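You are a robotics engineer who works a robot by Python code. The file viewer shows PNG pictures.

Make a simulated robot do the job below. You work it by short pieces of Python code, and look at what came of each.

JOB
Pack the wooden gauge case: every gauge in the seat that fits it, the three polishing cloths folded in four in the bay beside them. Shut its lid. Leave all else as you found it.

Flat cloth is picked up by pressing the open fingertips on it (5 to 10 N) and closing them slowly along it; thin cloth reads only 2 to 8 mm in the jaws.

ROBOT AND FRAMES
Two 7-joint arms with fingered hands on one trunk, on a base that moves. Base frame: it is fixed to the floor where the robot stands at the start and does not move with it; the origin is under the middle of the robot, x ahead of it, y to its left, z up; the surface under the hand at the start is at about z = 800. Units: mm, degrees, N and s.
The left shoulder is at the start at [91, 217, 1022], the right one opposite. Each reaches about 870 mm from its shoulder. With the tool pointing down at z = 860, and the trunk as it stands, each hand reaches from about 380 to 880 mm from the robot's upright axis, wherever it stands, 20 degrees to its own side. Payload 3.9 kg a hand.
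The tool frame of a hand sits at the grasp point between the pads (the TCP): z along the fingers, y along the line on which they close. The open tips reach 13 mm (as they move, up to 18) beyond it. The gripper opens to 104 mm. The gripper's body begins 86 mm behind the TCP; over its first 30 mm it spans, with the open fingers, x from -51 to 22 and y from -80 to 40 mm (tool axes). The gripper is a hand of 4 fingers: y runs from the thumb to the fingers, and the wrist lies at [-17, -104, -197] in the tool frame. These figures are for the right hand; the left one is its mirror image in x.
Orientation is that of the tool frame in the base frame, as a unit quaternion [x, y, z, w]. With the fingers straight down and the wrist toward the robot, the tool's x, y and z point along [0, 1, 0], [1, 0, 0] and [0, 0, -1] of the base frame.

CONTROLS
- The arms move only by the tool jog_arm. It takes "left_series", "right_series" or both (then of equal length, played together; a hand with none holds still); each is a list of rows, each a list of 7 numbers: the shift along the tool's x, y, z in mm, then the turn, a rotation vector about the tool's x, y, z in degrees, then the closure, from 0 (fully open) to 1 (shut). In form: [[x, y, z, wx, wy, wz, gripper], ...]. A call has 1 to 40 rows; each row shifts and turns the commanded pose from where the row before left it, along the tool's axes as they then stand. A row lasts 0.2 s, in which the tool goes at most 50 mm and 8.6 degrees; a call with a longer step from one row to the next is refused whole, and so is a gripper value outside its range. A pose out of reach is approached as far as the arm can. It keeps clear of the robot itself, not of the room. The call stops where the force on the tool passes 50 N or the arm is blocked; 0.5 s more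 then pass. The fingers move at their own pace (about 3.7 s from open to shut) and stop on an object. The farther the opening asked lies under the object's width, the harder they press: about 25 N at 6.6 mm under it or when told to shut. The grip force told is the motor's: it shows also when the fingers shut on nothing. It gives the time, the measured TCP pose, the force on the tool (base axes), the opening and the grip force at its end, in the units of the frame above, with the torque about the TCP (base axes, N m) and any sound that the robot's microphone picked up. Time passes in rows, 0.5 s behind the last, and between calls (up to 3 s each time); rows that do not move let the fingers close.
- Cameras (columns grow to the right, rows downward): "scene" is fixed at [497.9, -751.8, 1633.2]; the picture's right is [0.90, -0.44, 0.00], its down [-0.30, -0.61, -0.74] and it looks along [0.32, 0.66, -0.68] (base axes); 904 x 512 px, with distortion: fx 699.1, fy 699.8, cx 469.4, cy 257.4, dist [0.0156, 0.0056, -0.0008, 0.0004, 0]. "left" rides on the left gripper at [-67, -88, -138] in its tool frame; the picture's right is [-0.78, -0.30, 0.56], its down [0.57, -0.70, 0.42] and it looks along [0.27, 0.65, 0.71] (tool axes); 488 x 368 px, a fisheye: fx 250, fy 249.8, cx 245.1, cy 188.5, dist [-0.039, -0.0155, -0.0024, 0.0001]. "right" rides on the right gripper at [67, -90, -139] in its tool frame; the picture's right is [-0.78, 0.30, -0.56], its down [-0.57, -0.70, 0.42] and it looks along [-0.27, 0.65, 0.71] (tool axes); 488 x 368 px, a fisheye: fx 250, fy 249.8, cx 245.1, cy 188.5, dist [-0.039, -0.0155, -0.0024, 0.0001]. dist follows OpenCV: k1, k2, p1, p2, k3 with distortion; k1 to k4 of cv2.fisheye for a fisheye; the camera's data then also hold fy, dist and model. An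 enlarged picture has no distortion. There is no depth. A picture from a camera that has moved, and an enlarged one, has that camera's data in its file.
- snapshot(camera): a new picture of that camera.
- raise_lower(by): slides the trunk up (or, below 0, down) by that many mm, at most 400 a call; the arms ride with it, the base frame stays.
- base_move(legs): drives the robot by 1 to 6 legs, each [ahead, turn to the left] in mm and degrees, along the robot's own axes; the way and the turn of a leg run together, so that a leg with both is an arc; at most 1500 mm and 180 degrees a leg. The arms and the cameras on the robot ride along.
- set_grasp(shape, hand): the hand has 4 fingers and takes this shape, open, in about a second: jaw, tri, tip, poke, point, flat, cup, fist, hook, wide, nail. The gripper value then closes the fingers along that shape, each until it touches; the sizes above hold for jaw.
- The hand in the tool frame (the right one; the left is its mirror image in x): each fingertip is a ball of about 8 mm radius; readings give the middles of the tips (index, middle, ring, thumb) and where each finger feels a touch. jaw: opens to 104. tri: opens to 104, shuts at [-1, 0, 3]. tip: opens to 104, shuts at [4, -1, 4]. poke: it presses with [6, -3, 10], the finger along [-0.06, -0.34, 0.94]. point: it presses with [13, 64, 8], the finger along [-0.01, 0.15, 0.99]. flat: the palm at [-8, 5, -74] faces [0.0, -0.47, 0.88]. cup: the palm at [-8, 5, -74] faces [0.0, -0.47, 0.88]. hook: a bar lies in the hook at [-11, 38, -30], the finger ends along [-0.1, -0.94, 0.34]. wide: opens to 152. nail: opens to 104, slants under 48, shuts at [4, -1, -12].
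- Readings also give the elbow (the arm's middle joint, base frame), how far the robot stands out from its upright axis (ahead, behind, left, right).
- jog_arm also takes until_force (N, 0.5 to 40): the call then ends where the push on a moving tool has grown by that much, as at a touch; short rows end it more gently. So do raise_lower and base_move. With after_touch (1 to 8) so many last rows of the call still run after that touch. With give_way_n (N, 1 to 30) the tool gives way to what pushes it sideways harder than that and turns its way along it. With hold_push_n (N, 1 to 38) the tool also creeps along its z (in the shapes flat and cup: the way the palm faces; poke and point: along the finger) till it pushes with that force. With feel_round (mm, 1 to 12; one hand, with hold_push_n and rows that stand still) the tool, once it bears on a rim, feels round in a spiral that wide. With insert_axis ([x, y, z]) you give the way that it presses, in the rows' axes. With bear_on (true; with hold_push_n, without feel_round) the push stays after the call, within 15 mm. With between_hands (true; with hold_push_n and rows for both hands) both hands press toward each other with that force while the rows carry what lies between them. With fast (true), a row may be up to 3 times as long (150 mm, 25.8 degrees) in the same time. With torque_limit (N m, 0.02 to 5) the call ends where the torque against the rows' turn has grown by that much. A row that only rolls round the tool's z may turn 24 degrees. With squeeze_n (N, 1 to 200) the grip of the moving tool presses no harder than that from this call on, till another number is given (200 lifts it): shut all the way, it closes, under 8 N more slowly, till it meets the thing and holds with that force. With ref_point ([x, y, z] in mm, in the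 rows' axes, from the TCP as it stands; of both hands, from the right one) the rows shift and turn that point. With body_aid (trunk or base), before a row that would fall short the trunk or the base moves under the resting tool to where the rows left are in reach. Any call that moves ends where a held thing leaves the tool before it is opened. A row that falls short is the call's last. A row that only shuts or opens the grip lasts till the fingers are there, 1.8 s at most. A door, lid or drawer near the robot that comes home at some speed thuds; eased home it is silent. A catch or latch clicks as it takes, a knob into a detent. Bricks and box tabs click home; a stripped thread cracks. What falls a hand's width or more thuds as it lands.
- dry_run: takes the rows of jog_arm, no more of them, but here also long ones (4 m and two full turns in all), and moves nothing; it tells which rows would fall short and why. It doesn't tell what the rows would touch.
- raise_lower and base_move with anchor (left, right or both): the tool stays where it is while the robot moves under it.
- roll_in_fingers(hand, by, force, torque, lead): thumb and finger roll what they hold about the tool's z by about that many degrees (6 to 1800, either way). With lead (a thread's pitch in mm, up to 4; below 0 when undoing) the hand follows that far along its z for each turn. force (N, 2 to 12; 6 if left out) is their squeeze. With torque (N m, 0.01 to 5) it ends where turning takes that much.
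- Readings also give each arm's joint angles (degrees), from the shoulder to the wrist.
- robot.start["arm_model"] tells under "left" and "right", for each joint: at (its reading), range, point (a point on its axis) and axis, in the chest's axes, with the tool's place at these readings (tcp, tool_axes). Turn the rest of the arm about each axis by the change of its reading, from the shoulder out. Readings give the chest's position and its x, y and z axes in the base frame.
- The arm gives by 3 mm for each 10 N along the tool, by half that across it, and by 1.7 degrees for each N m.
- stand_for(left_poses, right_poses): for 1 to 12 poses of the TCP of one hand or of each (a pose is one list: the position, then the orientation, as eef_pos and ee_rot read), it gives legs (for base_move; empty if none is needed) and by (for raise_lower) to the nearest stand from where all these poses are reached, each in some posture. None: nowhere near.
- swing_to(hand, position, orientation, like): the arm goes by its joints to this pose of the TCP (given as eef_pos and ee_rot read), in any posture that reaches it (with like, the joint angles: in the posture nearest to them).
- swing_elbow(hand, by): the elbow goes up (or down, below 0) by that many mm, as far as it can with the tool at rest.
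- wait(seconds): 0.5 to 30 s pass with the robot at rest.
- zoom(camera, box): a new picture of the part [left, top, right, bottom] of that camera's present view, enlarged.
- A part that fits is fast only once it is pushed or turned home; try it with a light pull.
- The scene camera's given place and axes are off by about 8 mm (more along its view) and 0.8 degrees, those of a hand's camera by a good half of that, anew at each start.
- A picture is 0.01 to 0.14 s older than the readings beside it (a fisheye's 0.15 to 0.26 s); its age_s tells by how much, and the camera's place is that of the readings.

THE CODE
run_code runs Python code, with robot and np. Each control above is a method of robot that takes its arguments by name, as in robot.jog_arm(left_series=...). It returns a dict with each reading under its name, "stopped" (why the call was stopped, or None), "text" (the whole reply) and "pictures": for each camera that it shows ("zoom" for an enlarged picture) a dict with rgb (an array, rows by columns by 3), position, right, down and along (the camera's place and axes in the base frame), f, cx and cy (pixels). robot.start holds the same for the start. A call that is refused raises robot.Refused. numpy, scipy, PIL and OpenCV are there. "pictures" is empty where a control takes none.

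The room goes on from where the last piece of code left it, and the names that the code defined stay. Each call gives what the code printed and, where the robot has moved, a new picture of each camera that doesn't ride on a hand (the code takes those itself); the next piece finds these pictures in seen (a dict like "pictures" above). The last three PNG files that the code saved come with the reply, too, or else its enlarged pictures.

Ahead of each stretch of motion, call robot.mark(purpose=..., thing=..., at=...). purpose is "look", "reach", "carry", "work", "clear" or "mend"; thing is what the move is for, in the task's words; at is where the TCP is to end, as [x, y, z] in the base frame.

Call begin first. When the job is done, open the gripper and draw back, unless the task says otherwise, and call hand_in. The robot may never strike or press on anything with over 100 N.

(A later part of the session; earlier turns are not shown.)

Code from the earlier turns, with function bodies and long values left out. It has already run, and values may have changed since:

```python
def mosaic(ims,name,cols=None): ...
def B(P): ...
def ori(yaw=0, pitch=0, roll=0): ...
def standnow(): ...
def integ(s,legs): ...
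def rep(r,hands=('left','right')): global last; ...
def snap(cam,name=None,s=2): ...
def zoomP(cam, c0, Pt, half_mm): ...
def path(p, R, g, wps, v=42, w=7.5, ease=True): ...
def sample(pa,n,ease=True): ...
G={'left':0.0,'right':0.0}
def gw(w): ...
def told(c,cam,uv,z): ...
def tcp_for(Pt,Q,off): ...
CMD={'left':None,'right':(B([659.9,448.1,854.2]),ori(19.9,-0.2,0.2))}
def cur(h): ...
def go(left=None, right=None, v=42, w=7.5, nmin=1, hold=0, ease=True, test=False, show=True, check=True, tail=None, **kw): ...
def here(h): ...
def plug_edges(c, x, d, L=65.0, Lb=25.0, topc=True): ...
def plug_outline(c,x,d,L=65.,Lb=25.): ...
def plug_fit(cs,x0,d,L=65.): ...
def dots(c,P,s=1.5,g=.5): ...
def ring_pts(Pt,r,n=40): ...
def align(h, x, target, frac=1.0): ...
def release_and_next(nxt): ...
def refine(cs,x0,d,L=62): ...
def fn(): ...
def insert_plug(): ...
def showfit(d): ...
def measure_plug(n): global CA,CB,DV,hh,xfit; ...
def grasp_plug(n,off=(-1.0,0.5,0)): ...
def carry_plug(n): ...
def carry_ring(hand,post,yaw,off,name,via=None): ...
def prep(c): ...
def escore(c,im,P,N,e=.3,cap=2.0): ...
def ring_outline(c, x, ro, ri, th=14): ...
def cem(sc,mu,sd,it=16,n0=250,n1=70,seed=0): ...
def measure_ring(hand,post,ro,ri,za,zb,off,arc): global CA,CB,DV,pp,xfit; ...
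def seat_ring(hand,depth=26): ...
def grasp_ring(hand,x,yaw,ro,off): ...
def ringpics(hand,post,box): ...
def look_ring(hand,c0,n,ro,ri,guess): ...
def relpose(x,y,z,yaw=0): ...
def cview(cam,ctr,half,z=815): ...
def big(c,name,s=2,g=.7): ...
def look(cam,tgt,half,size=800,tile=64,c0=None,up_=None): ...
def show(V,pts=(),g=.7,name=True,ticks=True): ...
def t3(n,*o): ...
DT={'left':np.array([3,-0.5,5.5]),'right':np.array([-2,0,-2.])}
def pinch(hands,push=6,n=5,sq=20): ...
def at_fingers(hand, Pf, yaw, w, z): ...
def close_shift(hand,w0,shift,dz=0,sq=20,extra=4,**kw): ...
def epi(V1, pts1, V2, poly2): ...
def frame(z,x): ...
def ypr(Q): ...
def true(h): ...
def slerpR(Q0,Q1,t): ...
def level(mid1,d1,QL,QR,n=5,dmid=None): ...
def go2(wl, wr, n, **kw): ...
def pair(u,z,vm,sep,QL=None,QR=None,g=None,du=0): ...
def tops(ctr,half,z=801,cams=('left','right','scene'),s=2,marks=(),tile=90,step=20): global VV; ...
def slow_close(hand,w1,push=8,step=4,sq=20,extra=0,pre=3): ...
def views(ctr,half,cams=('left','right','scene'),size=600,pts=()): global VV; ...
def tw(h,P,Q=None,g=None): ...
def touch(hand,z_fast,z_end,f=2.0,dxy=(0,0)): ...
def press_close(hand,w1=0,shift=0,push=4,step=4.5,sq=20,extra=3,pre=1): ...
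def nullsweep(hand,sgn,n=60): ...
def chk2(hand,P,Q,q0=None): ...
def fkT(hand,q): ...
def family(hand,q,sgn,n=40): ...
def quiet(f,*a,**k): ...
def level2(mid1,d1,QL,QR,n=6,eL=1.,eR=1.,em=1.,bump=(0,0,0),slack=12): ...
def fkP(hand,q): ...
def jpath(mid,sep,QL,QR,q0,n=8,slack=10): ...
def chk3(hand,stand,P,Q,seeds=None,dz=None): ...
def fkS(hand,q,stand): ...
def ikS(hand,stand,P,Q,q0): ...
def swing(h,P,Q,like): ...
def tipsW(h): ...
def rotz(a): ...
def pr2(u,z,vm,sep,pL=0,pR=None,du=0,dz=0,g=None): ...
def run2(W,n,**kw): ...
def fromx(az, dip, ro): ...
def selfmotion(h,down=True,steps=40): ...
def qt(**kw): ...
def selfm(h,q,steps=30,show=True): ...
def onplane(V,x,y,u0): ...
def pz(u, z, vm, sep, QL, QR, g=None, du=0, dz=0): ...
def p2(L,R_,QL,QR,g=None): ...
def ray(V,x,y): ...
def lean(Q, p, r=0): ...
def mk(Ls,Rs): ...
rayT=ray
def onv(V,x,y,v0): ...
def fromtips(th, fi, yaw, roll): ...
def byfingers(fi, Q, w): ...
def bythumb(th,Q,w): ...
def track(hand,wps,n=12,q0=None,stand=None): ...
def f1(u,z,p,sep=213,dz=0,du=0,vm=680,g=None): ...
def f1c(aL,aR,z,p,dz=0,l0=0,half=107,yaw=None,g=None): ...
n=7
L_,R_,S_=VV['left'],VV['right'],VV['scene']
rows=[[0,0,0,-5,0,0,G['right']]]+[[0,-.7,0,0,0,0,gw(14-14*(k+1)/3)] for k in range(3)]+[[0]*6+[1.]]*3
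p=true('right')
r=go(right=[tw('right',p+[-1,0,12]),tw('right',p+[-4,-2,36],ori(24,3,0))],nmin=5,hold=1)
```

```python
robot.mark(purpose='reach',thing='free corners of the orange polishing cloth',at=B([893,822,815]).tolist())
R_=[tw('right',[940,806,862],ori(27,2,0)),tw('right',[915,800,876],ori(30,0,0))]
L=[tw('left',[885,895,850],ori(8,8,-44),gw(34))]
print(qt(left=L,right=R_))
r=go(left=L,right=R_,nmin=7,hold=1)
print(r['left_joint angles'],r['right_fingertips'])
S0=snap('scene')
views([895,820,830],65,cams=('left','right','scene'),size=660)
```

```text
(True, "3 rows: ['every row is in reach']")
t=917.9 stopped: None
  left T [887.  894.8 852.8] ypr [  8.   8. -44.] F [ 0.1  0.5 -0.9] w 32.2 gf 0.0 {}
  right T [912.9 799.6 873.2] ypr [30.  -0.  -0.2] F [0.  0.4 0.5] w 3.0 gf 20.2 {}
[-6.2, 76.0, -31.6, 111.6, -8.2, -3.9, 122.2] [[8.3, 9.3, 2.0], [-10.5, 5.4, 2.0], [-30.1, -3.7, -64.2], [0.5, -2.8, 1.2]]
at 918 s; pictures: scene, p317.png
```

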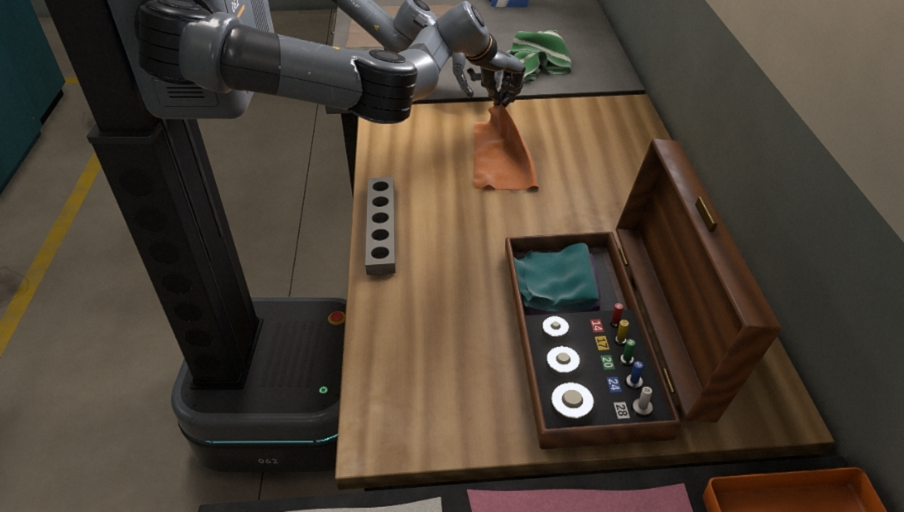

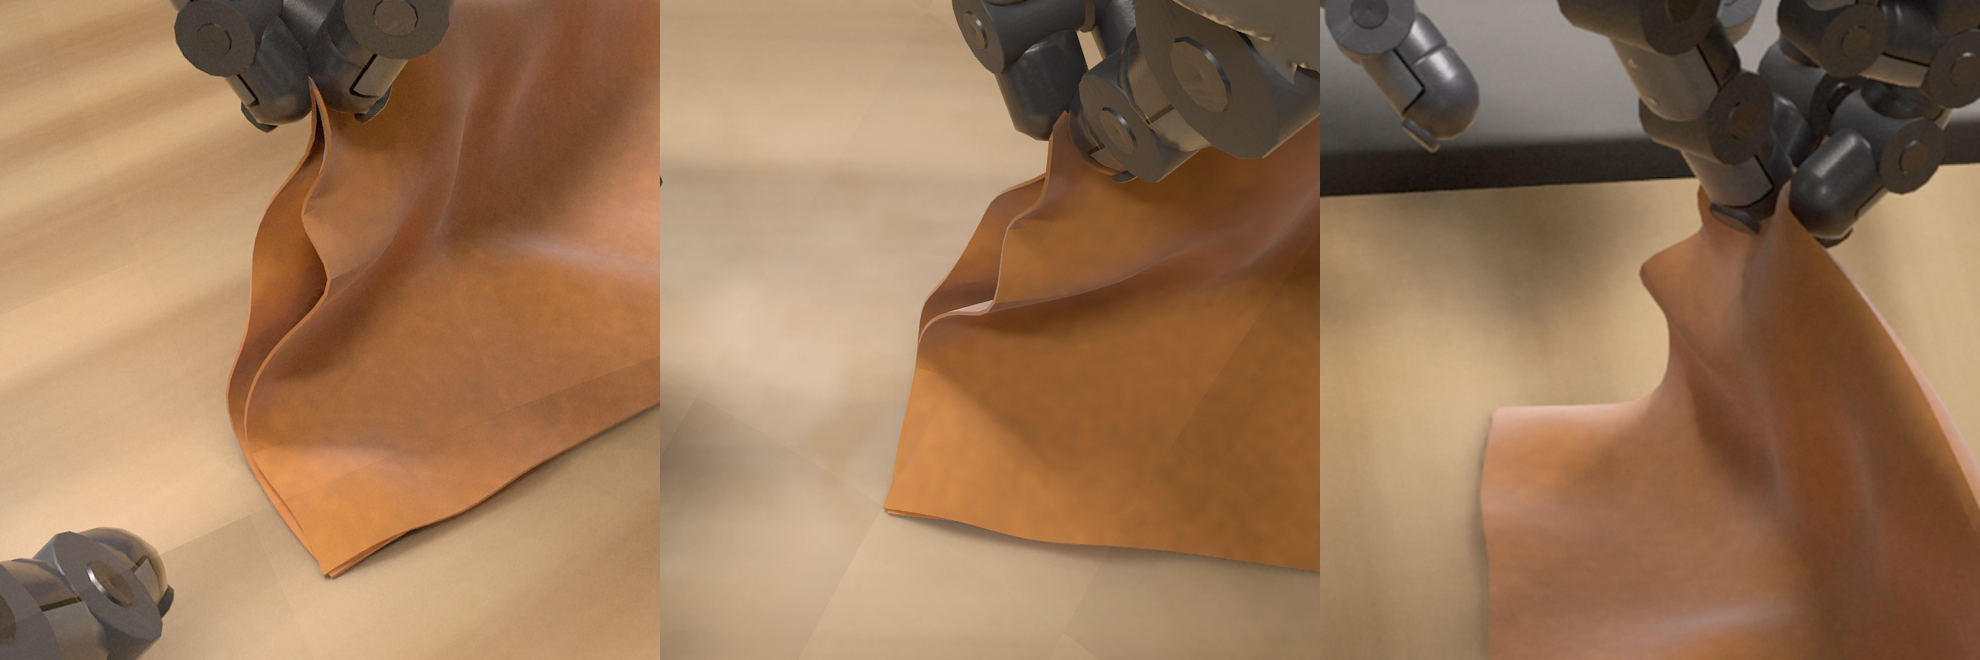

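```python
L_,R_,S_=VV['left'],VV['right'],VV['scene']
Fc=t3('corner',(L_,328,573),(R_,227,511),(S_,174,408))
top_R=[(227,511),(240,450),(252,390),(258,345),(268,325),(290,314),(330,310),(338,280),(345,232),(380,200),(388,160),(400,115)]
print('top layer');epi(L_,[(295,527),(265,480),(247,440),(248,390),(275,345),(315,305),(328,280),(303,215)],R_,top_R)
print('bottom');epi(L_,[(245,455),(228,400),(240,340),(252,280),(262,215),(300,160)],R_,[(227,511),(240,450),(252,390),(258,345),(264,303),(295,258),(335,197),(385,173)])
for p in [(280,518),(380,541),(500,552),(650,570)]:
    o,d=rayT(R_,*p);print((o+d*(803-o[2])/d[2]).round(1))
th=t3('lthumb',(L_,125,570),(S_,124,106));print(th-tipsW('left')[3])
```

```text
corner [866.3 842.  800. ] [1.3 1.4 0.5]
top layer
(295, 527) [882.5 839.1 795.7] [0. 0.] [241.5 442.5]
(265, 480) [894.9 837.4 797.8] [0. 0.] [252.3 387.6]
(247, 440) [902.1 836.4 803.2] [0. 0.] [257.5 348.9]
(248, 390) [926.2 819.4 788.6] [0. 0.] [336.4 286. ]
(275, 345) [914.8 819.1 811. ] [0. 0.] [336.7 285. ]
(315, 305) [894.  824.4 839.5] [0. 0.] [306.  312.4]
(328, 280) [896.3 819.3 841.5] [0. 0.] [333.3 297.5]
(303, 215) [908.  816.  848.6] [0. 0.] [353.4 224.4]
bottom
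(245, 455) [902.4 836.9 798.6] [0. 0.] [256.6 355.9]
(228, 400) [910.1 835.3 808.1] [0. 0.] [263.4 307.3]
(240, 340) [911.5 830.3 821.4] [0. 0.] [283.6 274.5]
(252, 280) [913.7 825.  833.2] [0. 0.] [308.1 238. ]
(262, 215) [930.4 809.8 832.6] [0.2 0.2] [384.6 173.2]
(300, 160) [915.4 810.7 855.1] [0.2 0.2] [384.6 173.2]
[863.9 829.2 803. ]
[859.9 808.3 803. ]
[858.5 783.6 803. ]
[855.9 753.2 803. ]
lthumb [860.4 886.7 845.3] [0.3 0.3]
[ 0.1 -3.2  1.8]
at 918 s; pictures: none, as the robot has not moved
```

```python
thT=np.array([880,826,808.]);fiT=np.array([931,829,816.5])
P,QLs,g=fromtips(thT,fiT,None,-48);print(P,104*(1-g))
L=[tw('left',P+[0,32,14],QLs,g),tw('left',P+[0,0,7],QLs,g)]
print(qt(left=L))
r=go(left=L,v=18,hold=1)
print(r['left_joint angles'],[t.round(1) for t in tipsW('left')])
S0=snap('scene')
views([900,822,822],55,cams=('left','right','scene'),size=660)
```

```text
[905.  829.9 814.4] 35.29044313384469
(True, "2 rows: ['every row is in reach']")
t=919.3 stopped: None
  left T [906.8 829.8 825.5] ypr [  3.4   9.4 -47.9] F [ 0.2  0.6 -0.8] w 34.0 gf 0.1 {}
[4.9, 64.6, -41.6, 103.9, -8.9, -1.7, 117.0] [array([928.3, 821.9, 830.3]), array([929.6, 836.8, 815.7]), array([890.5, 889.8, 835.1]), array([878.5, 826.8, 815.2])]
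at 919 s; pictures: scene, p318.png
```

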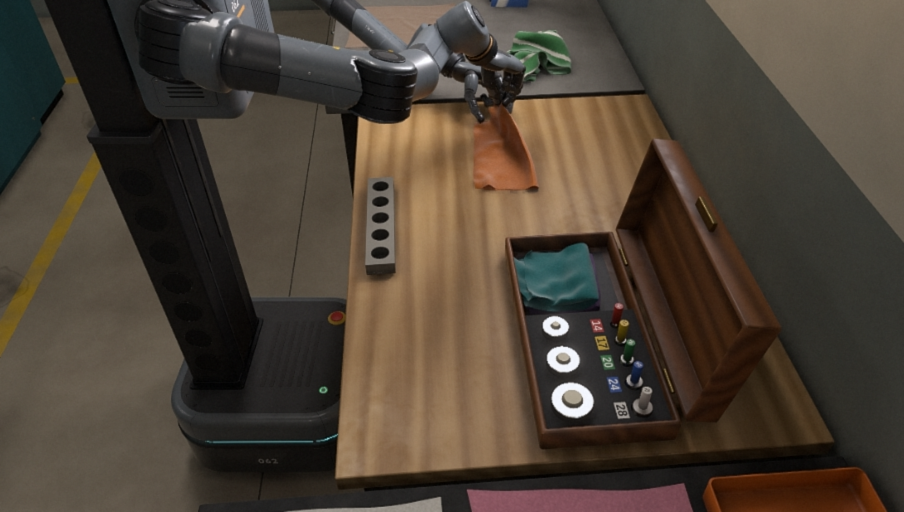

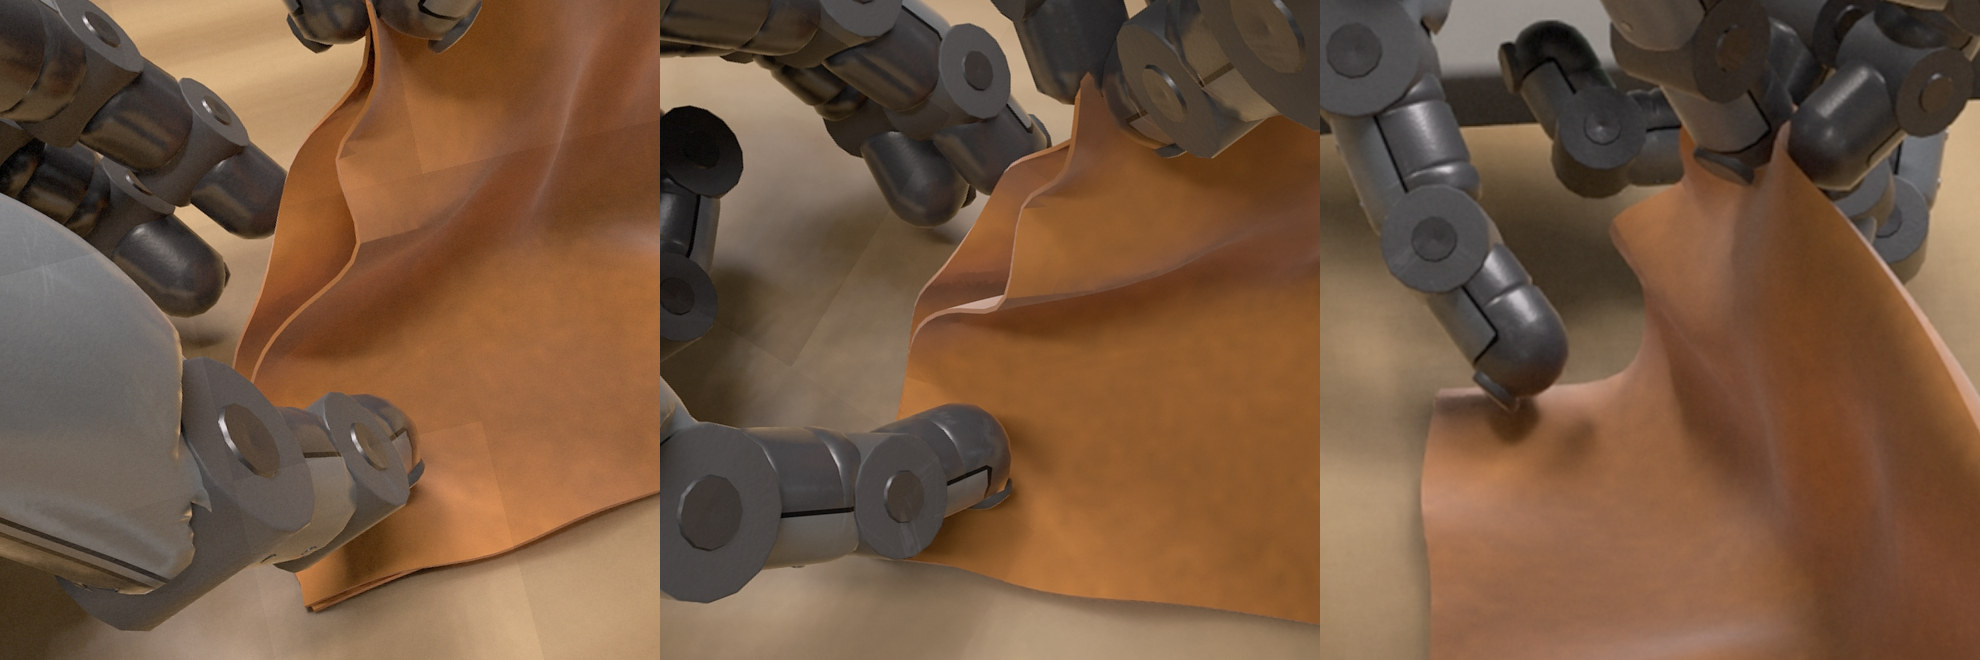

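```python
P,QLs,g=fromtips([880.5,824.5,808],[931,821,817.5],None,-46)
go(left=[tw('left',P+[0,0,3.5],QLs)],nmin=2)
r=go(left=[tw('left',P+[0,0,-5],QLs)],v=2.5,ease=False,until_force=1.8,check=False)
print(r['left_joint angles'],[t.round(1) for t in tipsW('left')])
S0=snap('scene')
views([900,822,822],55,cams=('left','right','scene'),size=660)
```

```text
t=920.2 stopped: None
  left T [907.7 825.7 822.1] ypr [ -3.8  10.6 -46.1] F [ 0.5  0.5 -1. ] w 34.0 gf 0.0 {}
t=921.4 stopped: stopped in row 4 (left hand): the force on the tool changed by as much as was asked; the commanded pose now lies on the row's line, as far along as the tool got
  left T [907.1 825.5 818.9] ypr [ -3.8  10.4 -46.1] F [ 0.   0.4 -0.2] w 34.0 gf 0.0 {}
   stopped in row 4 (left hand) the force on the tool changed by as much as was asked; the commanded pose now lies on the row's line, as far along as the tool got
  > ["stopped in row 4 (left hand): the force on the tool changed by as much as was asked; the commanded pose now lies on the row's line, as far along as the tool got"]
[10.5, 66.5, -47.2, 100.0, -8.2, 5.1, 115.0] [array([927.2, 814.5, 823.9]), array([930.6, 829.5, 809.7]), array([897.7, 886.3, 830.1]), array([878.7, 825.8, 808.1])]
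at 921 s; pictures: scene, p319.png
```

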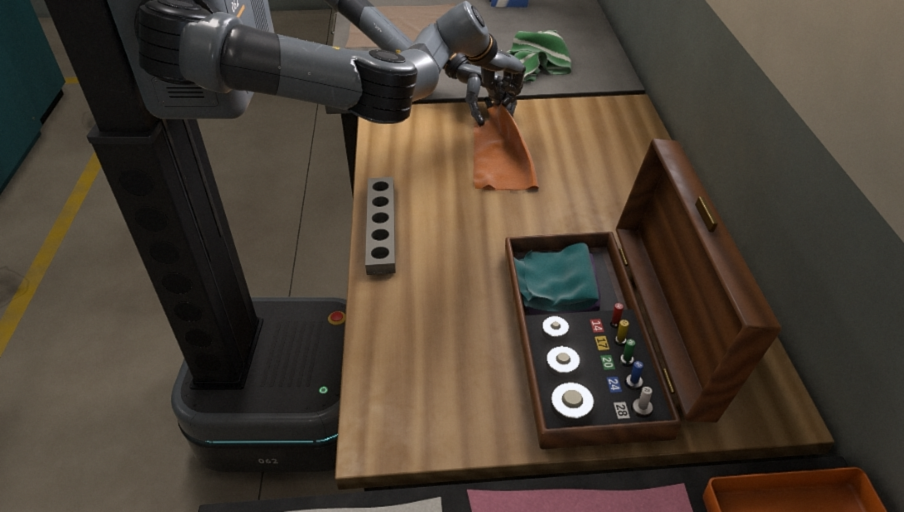

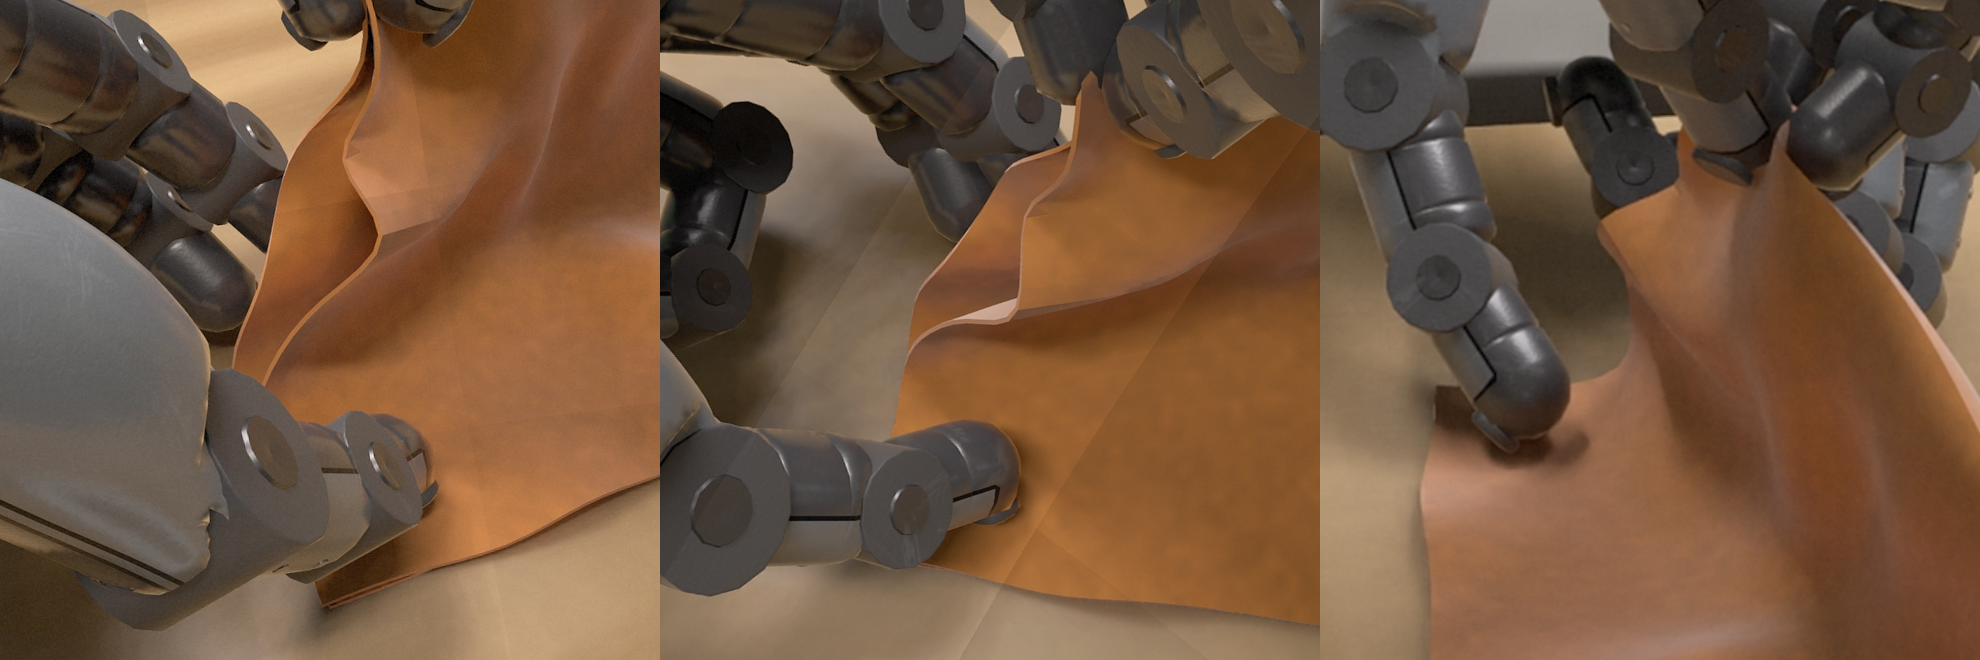

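```python
th=tipsW('left')[3]+[0,0,-.6]
def lp(w,pitch,roll,dz=0,yaw=-3):
    Q=ori(yaw,pitch,roll);return tw('left',bythumb(th+[0,0,dz],Q,w),Q,gw(w))
L=[lp(23,12.5,-45),lp(11,16,-43,.3)]
R_=[tw('right',true('right')+[-4,2,9])]
r=go(left=L,right=R_,nmin=7,hold=1,ease=False,squeeze_n=20)
print(r['left_joint angles'],[t.round(1) for t in tipsW('left')],r['right_fingertips'])
S0=snap('scene')
views([895,822,825],55,cams=('left','right','scene'),size=660)
```

```text
t=923.3 stopped: None
  left T [895.  826.9 817. ] ypr [ -2.9  16.1 -42.9] F [0.3 0.4 1. ] w 11.1 gf 0.1 {'left_touch': [None, [16.1, 9.7, 13.5], None, None]}
  right T [908.5 801.6 881. ] ypr [30.  -0.1 -0.1] F [-0.3  0.4  0.4] w 3.0 gf 19.9 {}
[1.3, 61.6, -38.4, 103.1, -13.5, 1.7, 108.5] [array([903.4, 818.1, 819.7]), array([908.1, 832.4, 807.6]), array([882.4, 886.8, 830.4]), array([879.5, 826.4, 808.5])] [[8.3, 9.3, 2.0], [-10.5, 5.4, 2.0], [-30.1, -3.7, -64.2], [0.5, -2.8, 1.2]]
at 923 s; pictures: scene, p320.png
```

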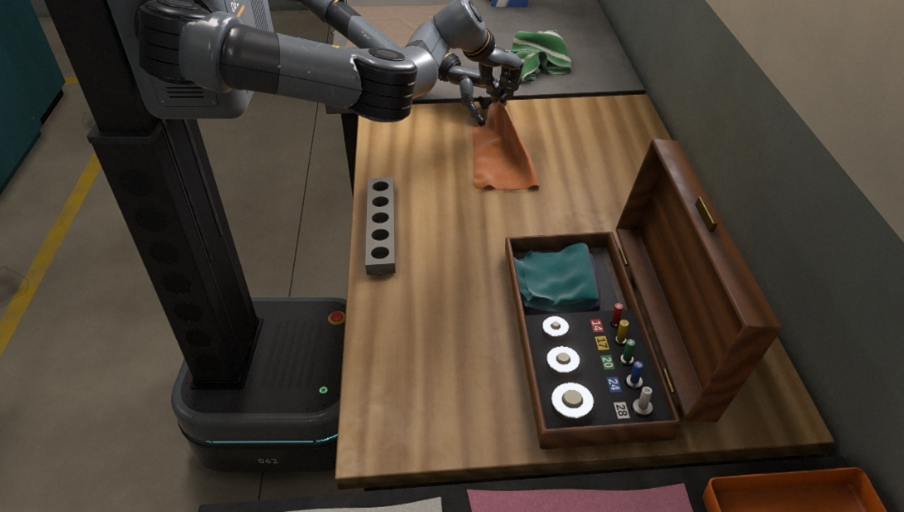

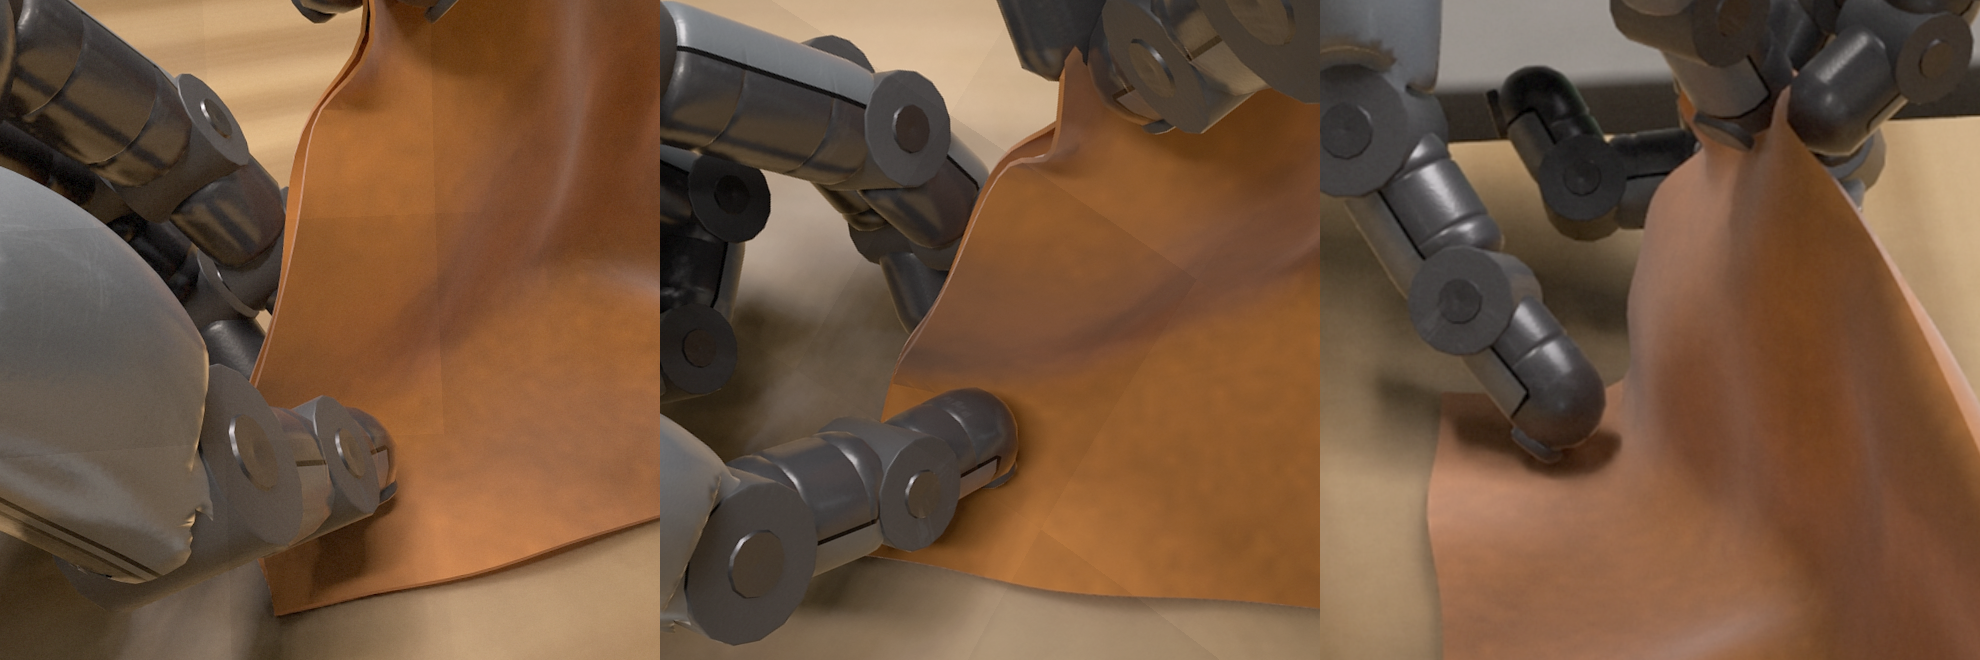

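```python
L=[lp(0,18,-41,3.2)]
r=go(left=L,nmin=4,hold=4,ease=False,squeeze_n=20)
print(r['left_joint angles'],r['left_fingertips'],true('left'),true('right'),np.linalg.norm(true('left')-true('right')))
S0=snap('scene')
views([895,822,830],55,cams=('left','right','scene'),size=660)
```

```text
t=925.1 stopped: None
  left T [889.2 826.6 817.7] ypr [ -3.1  18.  -40.8] F [ 0.6  0.3 -0.2] w 7.4 gf 8.9 {'left_mean force': [0.73, -0.08, -0.07]}
[-1.4, 60.4, -36.2, 104.9, -15.7, -0.1, 106.4] [[-7.5, 9.6, 3.4], [10.3, 7.6, 2.5], [29.4, -4.6, -63.4], [0.7, -7.0, 0.9]] [886.2 827.1 814.7] [910.7 801.7 882.3] 76.27587101815854
at 925 s; pictures: scene, p321.png
```

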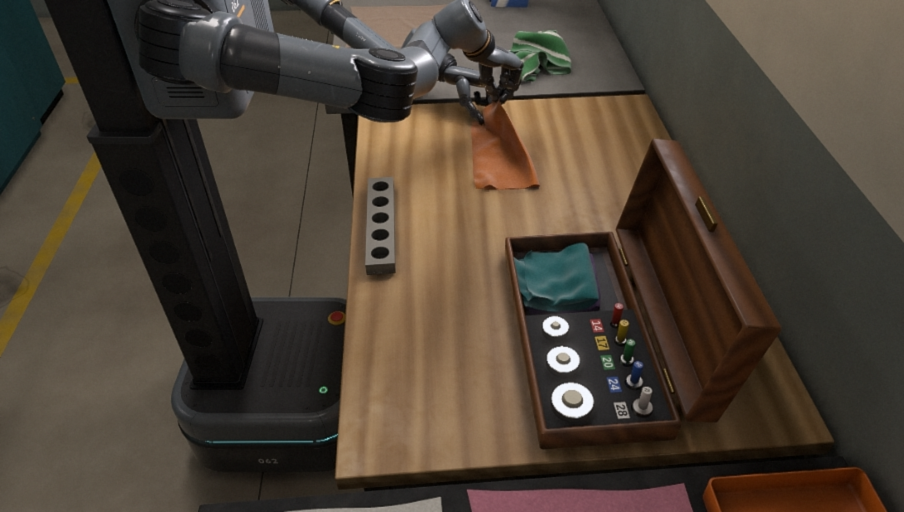

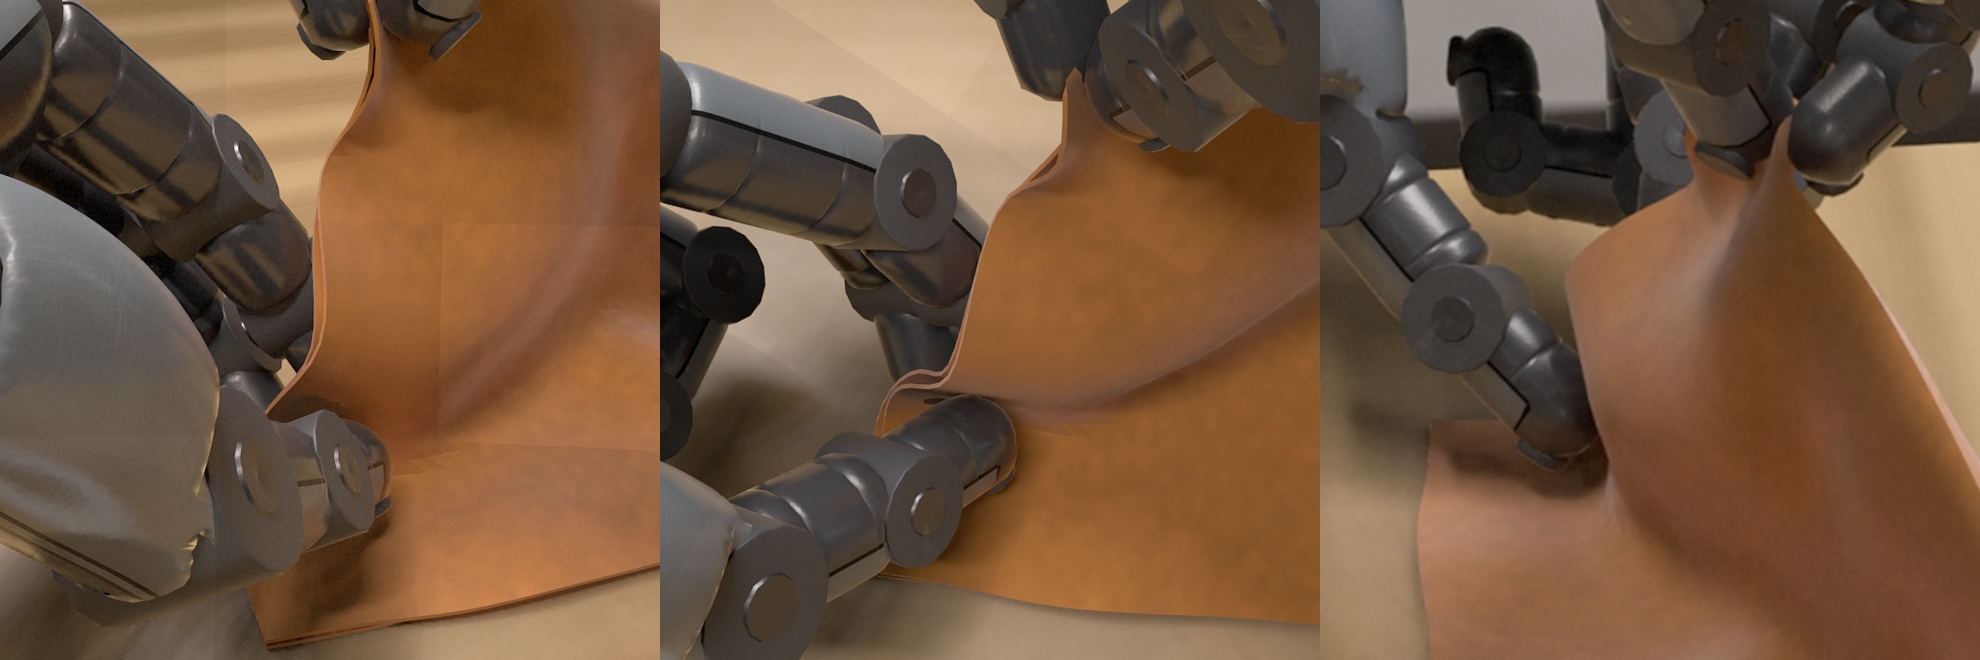

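```python
s0=standnow();legs=[[55,-21]];s1=integ(s0,legs);print(s0,s1)
def pre(Pb):
    d=rotz(-s1[2])@(np.array(Pb,float)-[s1[0],s1[1],0]);return rotz(s0[2])@d+[s0[0],s0[1],0]
mid=pre([842,305,1092]);print(mid)
def pb(u,z,vm,sep,p=0,du=0,dz=0,g=None,rl=0,rr=28):
    return p2([u+du/2,vm+sep/2,z+dz/2],[u-du/2,vm-sep/2,z-dz/2],lean(ori(-22,0,rl),p),lean(ori(22,0,rr),p),g)
for h,k,q0 in (('left',0,[70,30,-50,110,60,-90,50]),('right',1,[50,70,-60,120,60,-40,80])):
    q=np.array(q0,float)
    for a in [(850,1075,0),(905,1042,3),(998,1003,13),(1033,958,17),(1004,918,15),(940,856,4)]:
        w=pb(a[0],a[1],305,85,a[2])[k];q,e,m,el=ikS(h,s1,w[0]-DT[h],w[1],q);print(h,a,np.round(q).astype(int),'e%.0f m%.0f'%(e,m))
wl,wr=level2(mid,rotz(21)@[0,-84,0],ori(-1,0,0),ori(43,0,28),slack=4,eL=1.3,eR=.7,bump=(0,45,5))
for a,b in zip(wl,wr): print((a[0]-DT['left']).round(),(b[0]-DT['right']).round())
print(go2(wl,wr,20,test=True))
```

```text
[337.4 681.3  -5.1] [390.1 666.6 -26.1]
[ 888.9  505.7 1092. ]
left (850, 1075, 0) [114  39 -93 108  76 -75 100] e0 m36
left (905, 1042, 3) [105  39 -93 102  66 -74  96] e0 m41
left (998, 1003, 13) [ 90  36 -89  91  44 -73  89] e0 m42
left (1033, 958, 17) [ 79  31 -83  82  30 -72  85] e0 m43
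left (1004, 918, 15) [ 75  30 -83  84  27 -73  88] e0 m42
left (940, 856, 4) [ 71  28 -85  88  33 -73  92] e0 m42
right (850, 1075, 0) [ 57  62 -33  92 112 -78  -1] e0 m37
right (905, 1042, 3) [ 60  53 -36  81 106 -75  -7] e0 m40
right (998, 1003, 13) [ 65  34 -31  56  97 -71 -24] e0 m44
right (1033, 958, 17) [ 70  23 -23  33  91 -69 -40] e0 m31
right (1004, 918, 15) [ 60  27 -26  47  91 -68 -35] e0 m45
right (940, 856, 4) [ 52  34 -34  58  94 -69 -27] e0 m46
[883. 803. 861.] [910. 768. 922.]
[881. 774. 908.] [910. 727. 960.]
[878. 734. 955.] [909. 676. 995.]
[ 876.  681. 1002.] [ 908.  614. 1029.]
[ 875.  616. 1047.] [ 906.  543. 1060.]
[ 874.  545. 1092.] [ 904.  466. 1092.]
['every row is in reach']
True
at 925 s; pictures: scene
```

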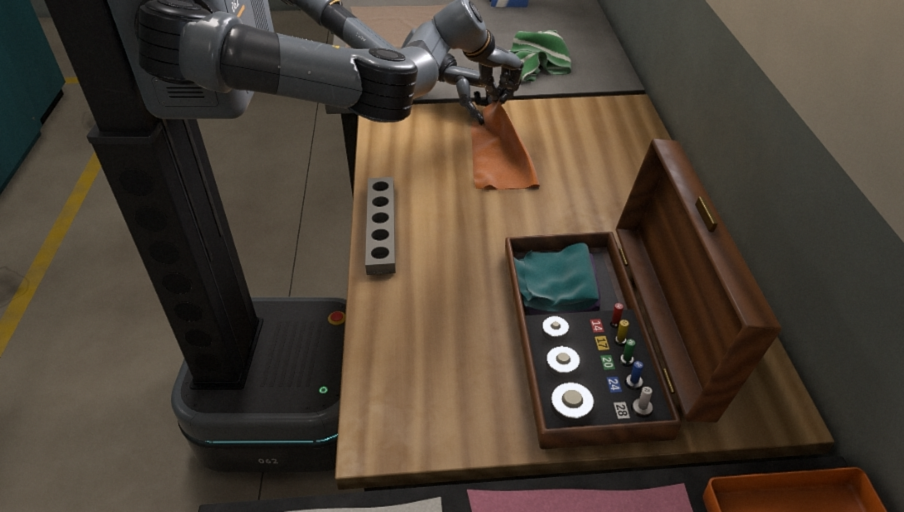

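```python
s=robot.snapshot(camera='left');print(s.get('left_width'),s.get('left_gripper_force'),s.get('right_width'))
robot.mark(purpose='carry',thing='orange polishing cloth',at=B([874,545,1092]).tolist())
assert s.get('left_gripper_force',20)>12
r=go2(wl,wr,20,hold=3)
print(r['left_joint angles'],r['right_joint angles'],r['right_fingertips'])
S0=snap('scene')
views([889,505,975],165,cams=('left','right','scene'),size=660)
```

```text
None None None
t=929.8 stopped: None
  left T [ 874.8  542.3 1095. ] ypr [-1.1  0.2  0.3] F [ 2.2 -3.8 -0.3] w 0.0 gf 19.9 {'left_mean force': [0.45, -4.29, -0.36]}
  right T [ 901.   467.9 1090.2] ypr [42.9 -0.  28.3] F [-1.3  5.2  0.3] w 1.5 gf 19.6 {'right_mean force': [0.64, 5.28, 0.38]}
[89.9, 31.4, -66.3, 105.7, 58.4, -98.5, 91.7] [68.8, 72.4, -49.7, 93.4, 125.0, -70.1, -3.8] [[8.3, 9.3, 2.0], [-10.9, 6.8, 2.5], [-30.1, -3.7, -64.2], [0.4, -1.9, 1.6]]
at 931 s; pictures: scene, p322.png
```

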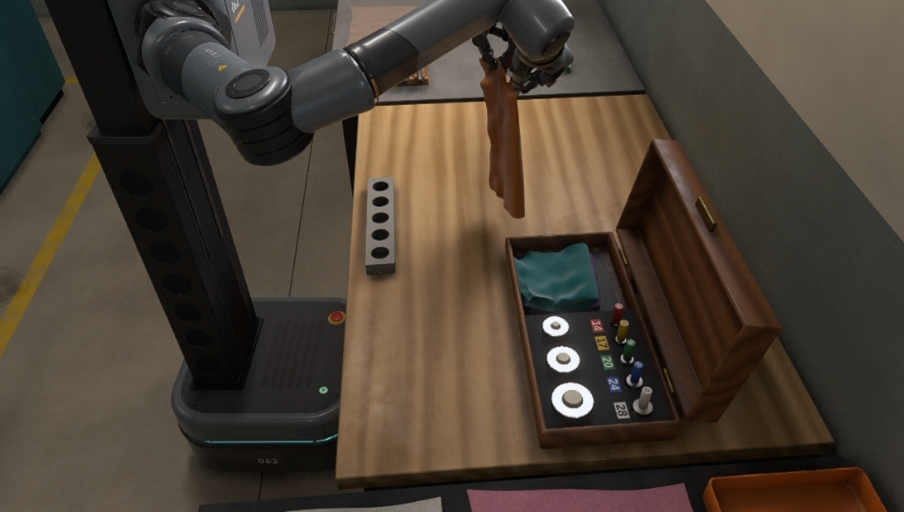

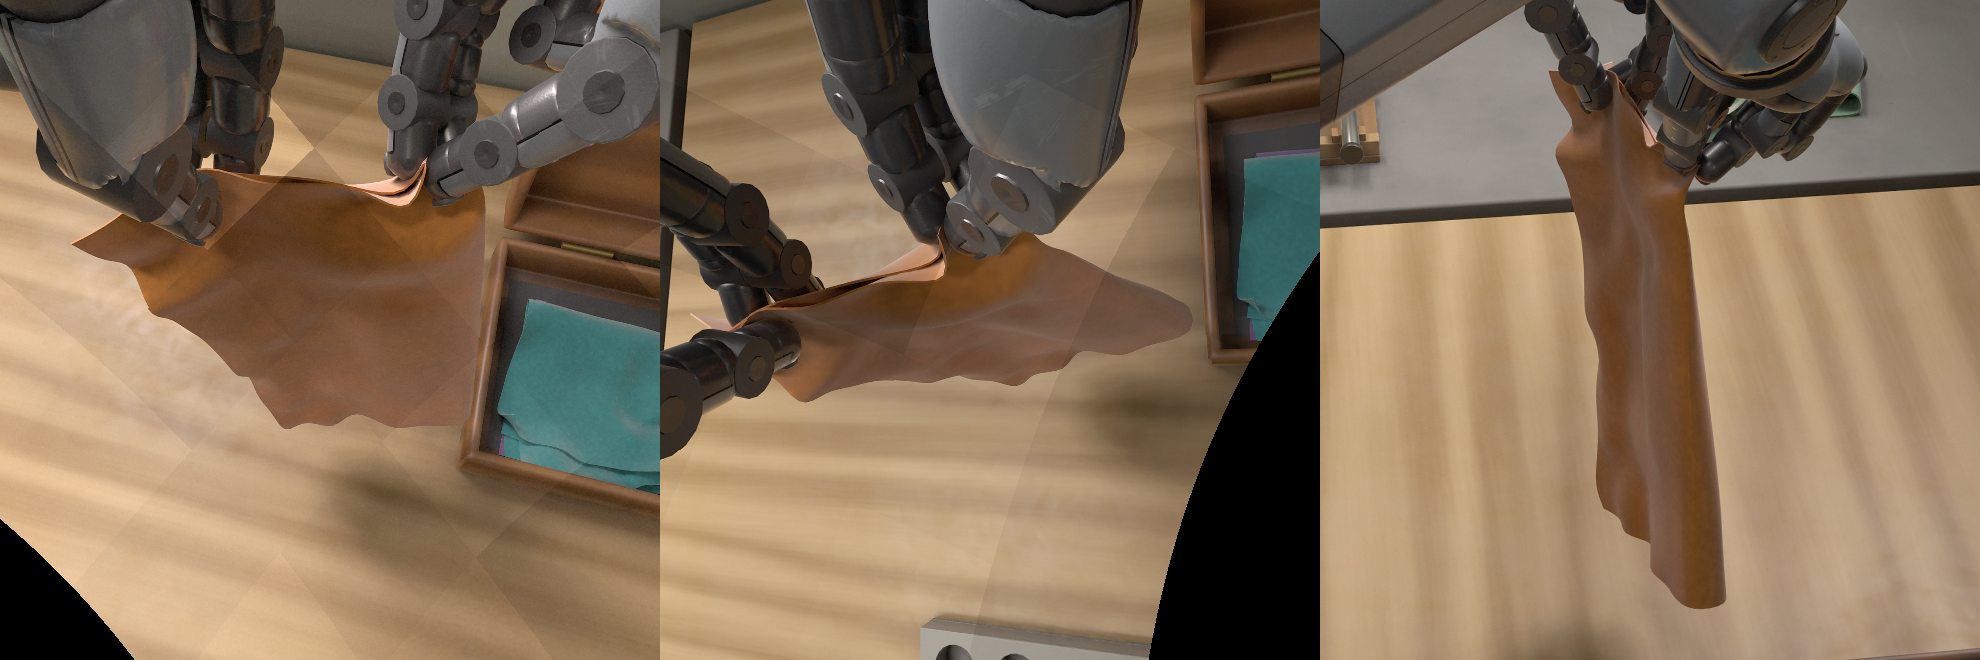

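```python
d=rotz(21)@np.array([0,-1,0.])
r=go(left=[(here('left')+3.5*d,None,None)],right=[(here('right')-3.5*d,None,None)],nmin=1,hold=3)
print(r['left_fingertips'],r['right_fingertips'],np.linalg.norm(true('left')-true('right')))
S0=snap('scene')
ims=[]
for h in ('left','right'):
    for c in ('left','right'):
        V=look(c,true(h)+[0,0,-3],30,490);ims.append(show(V,name=False))
mosaic(ims,fn(),4)
```

```text
t=934.9 stopped: None
  left T [ 877.6  540.2 1093.7] ypr [-1.1  0.3  0.1] F [ 0.8 -0.7  0.2] w 0.0 gf 9.0 {'left_mean force': [0.48, -0.97, 0.13]}
  right T [ 900.1  469.5 1089.2] ypr [42.7 -0.1 28.1] F [0.1 1.7 0. ] w 1.5 gf 20.1 {'right_mean force': [0.69, 1.77, -0.11]}
[[-8.0, 8.8, 3.6], [11.4, 4.8, 3.0], [30.3, -4.5, -63.6], [0.0, -7.1, 1.7]] [[8.3, 9.3, 2.0], [-10.9, 6.8, 2.5], [-30.1, -3.7, -64.2], [0.4, -1.9, 1.6]] 76.37601441727215
at 935 s; pictures: scene, p323.png
```

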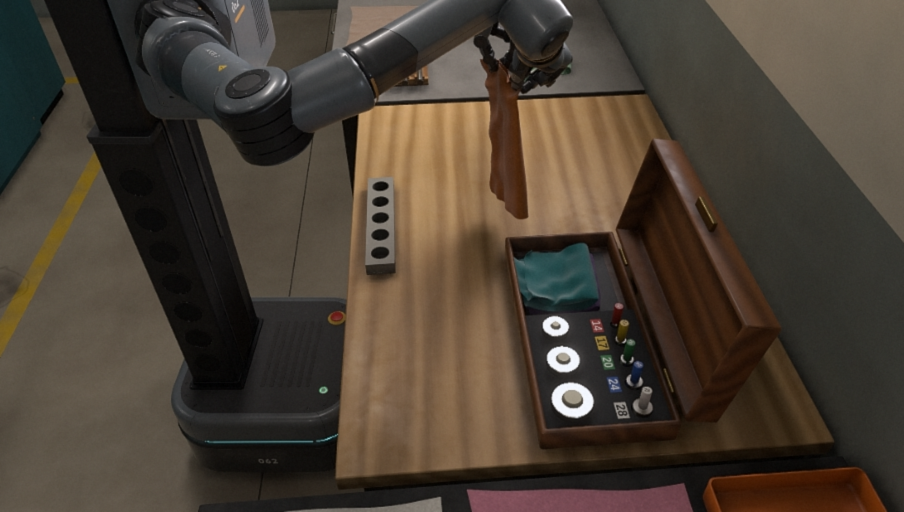

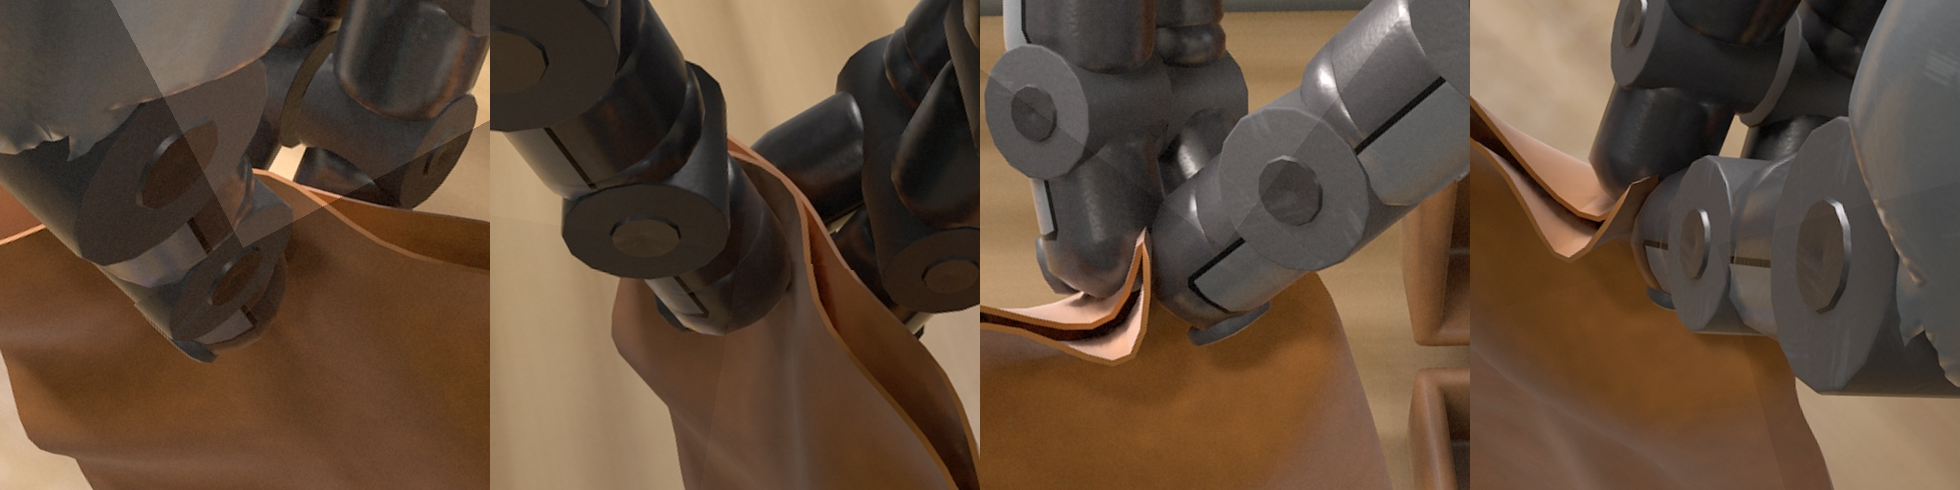

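```python
views([895,495,865],100,cams=('left','right','scene'),size=660)
```

```text
at 935 s; pictures: p324.png
```

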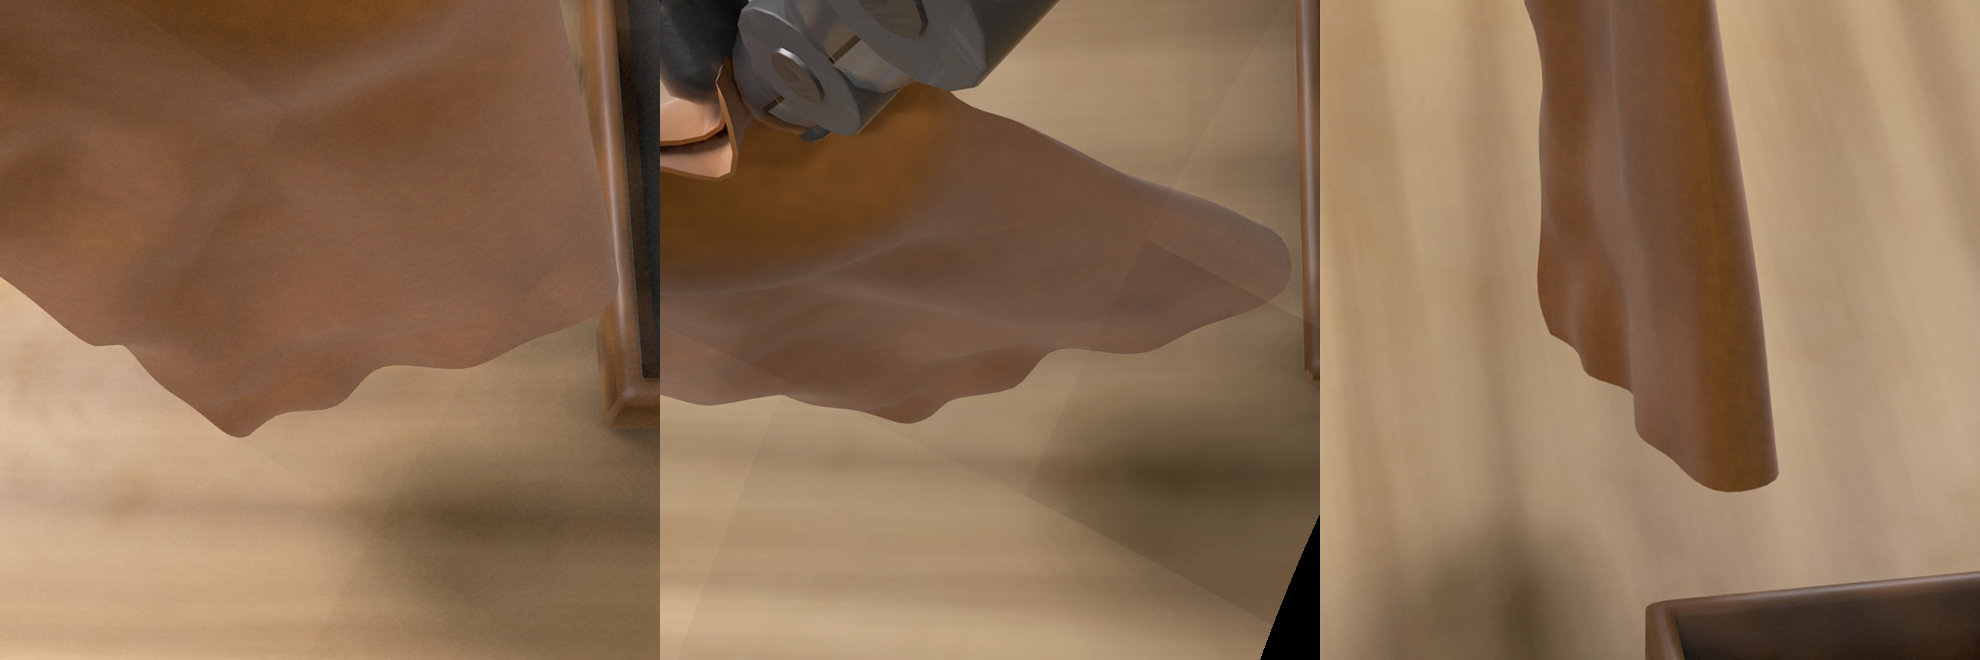

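```python
L_,R_,S_=VV['left'],VV['right'],VV['scene']
t3('free',(L_,240,437),(R_,248,423),(S_,230,332))
t3('crease',(L_,618,290),(R_,631,265),(S_,420,490))
t3('mid',(L_,465,368),(R_,475,353),(S_,320,435))
print(true('left'),true('right'))
```

```text
free [867.8 525.2 844.5] [1.3 1.2 0.5]
crease [907.7 407.3 870.1] [3.5 3.3 1.1]
mid [886.  453.2 857.4] [1.8 2.1 0.6]
[ 874.6  540.7 1090.7] [ 902.1  469.5 1091.2]
at 935 s; pictures: none, as the robot has not moved
```

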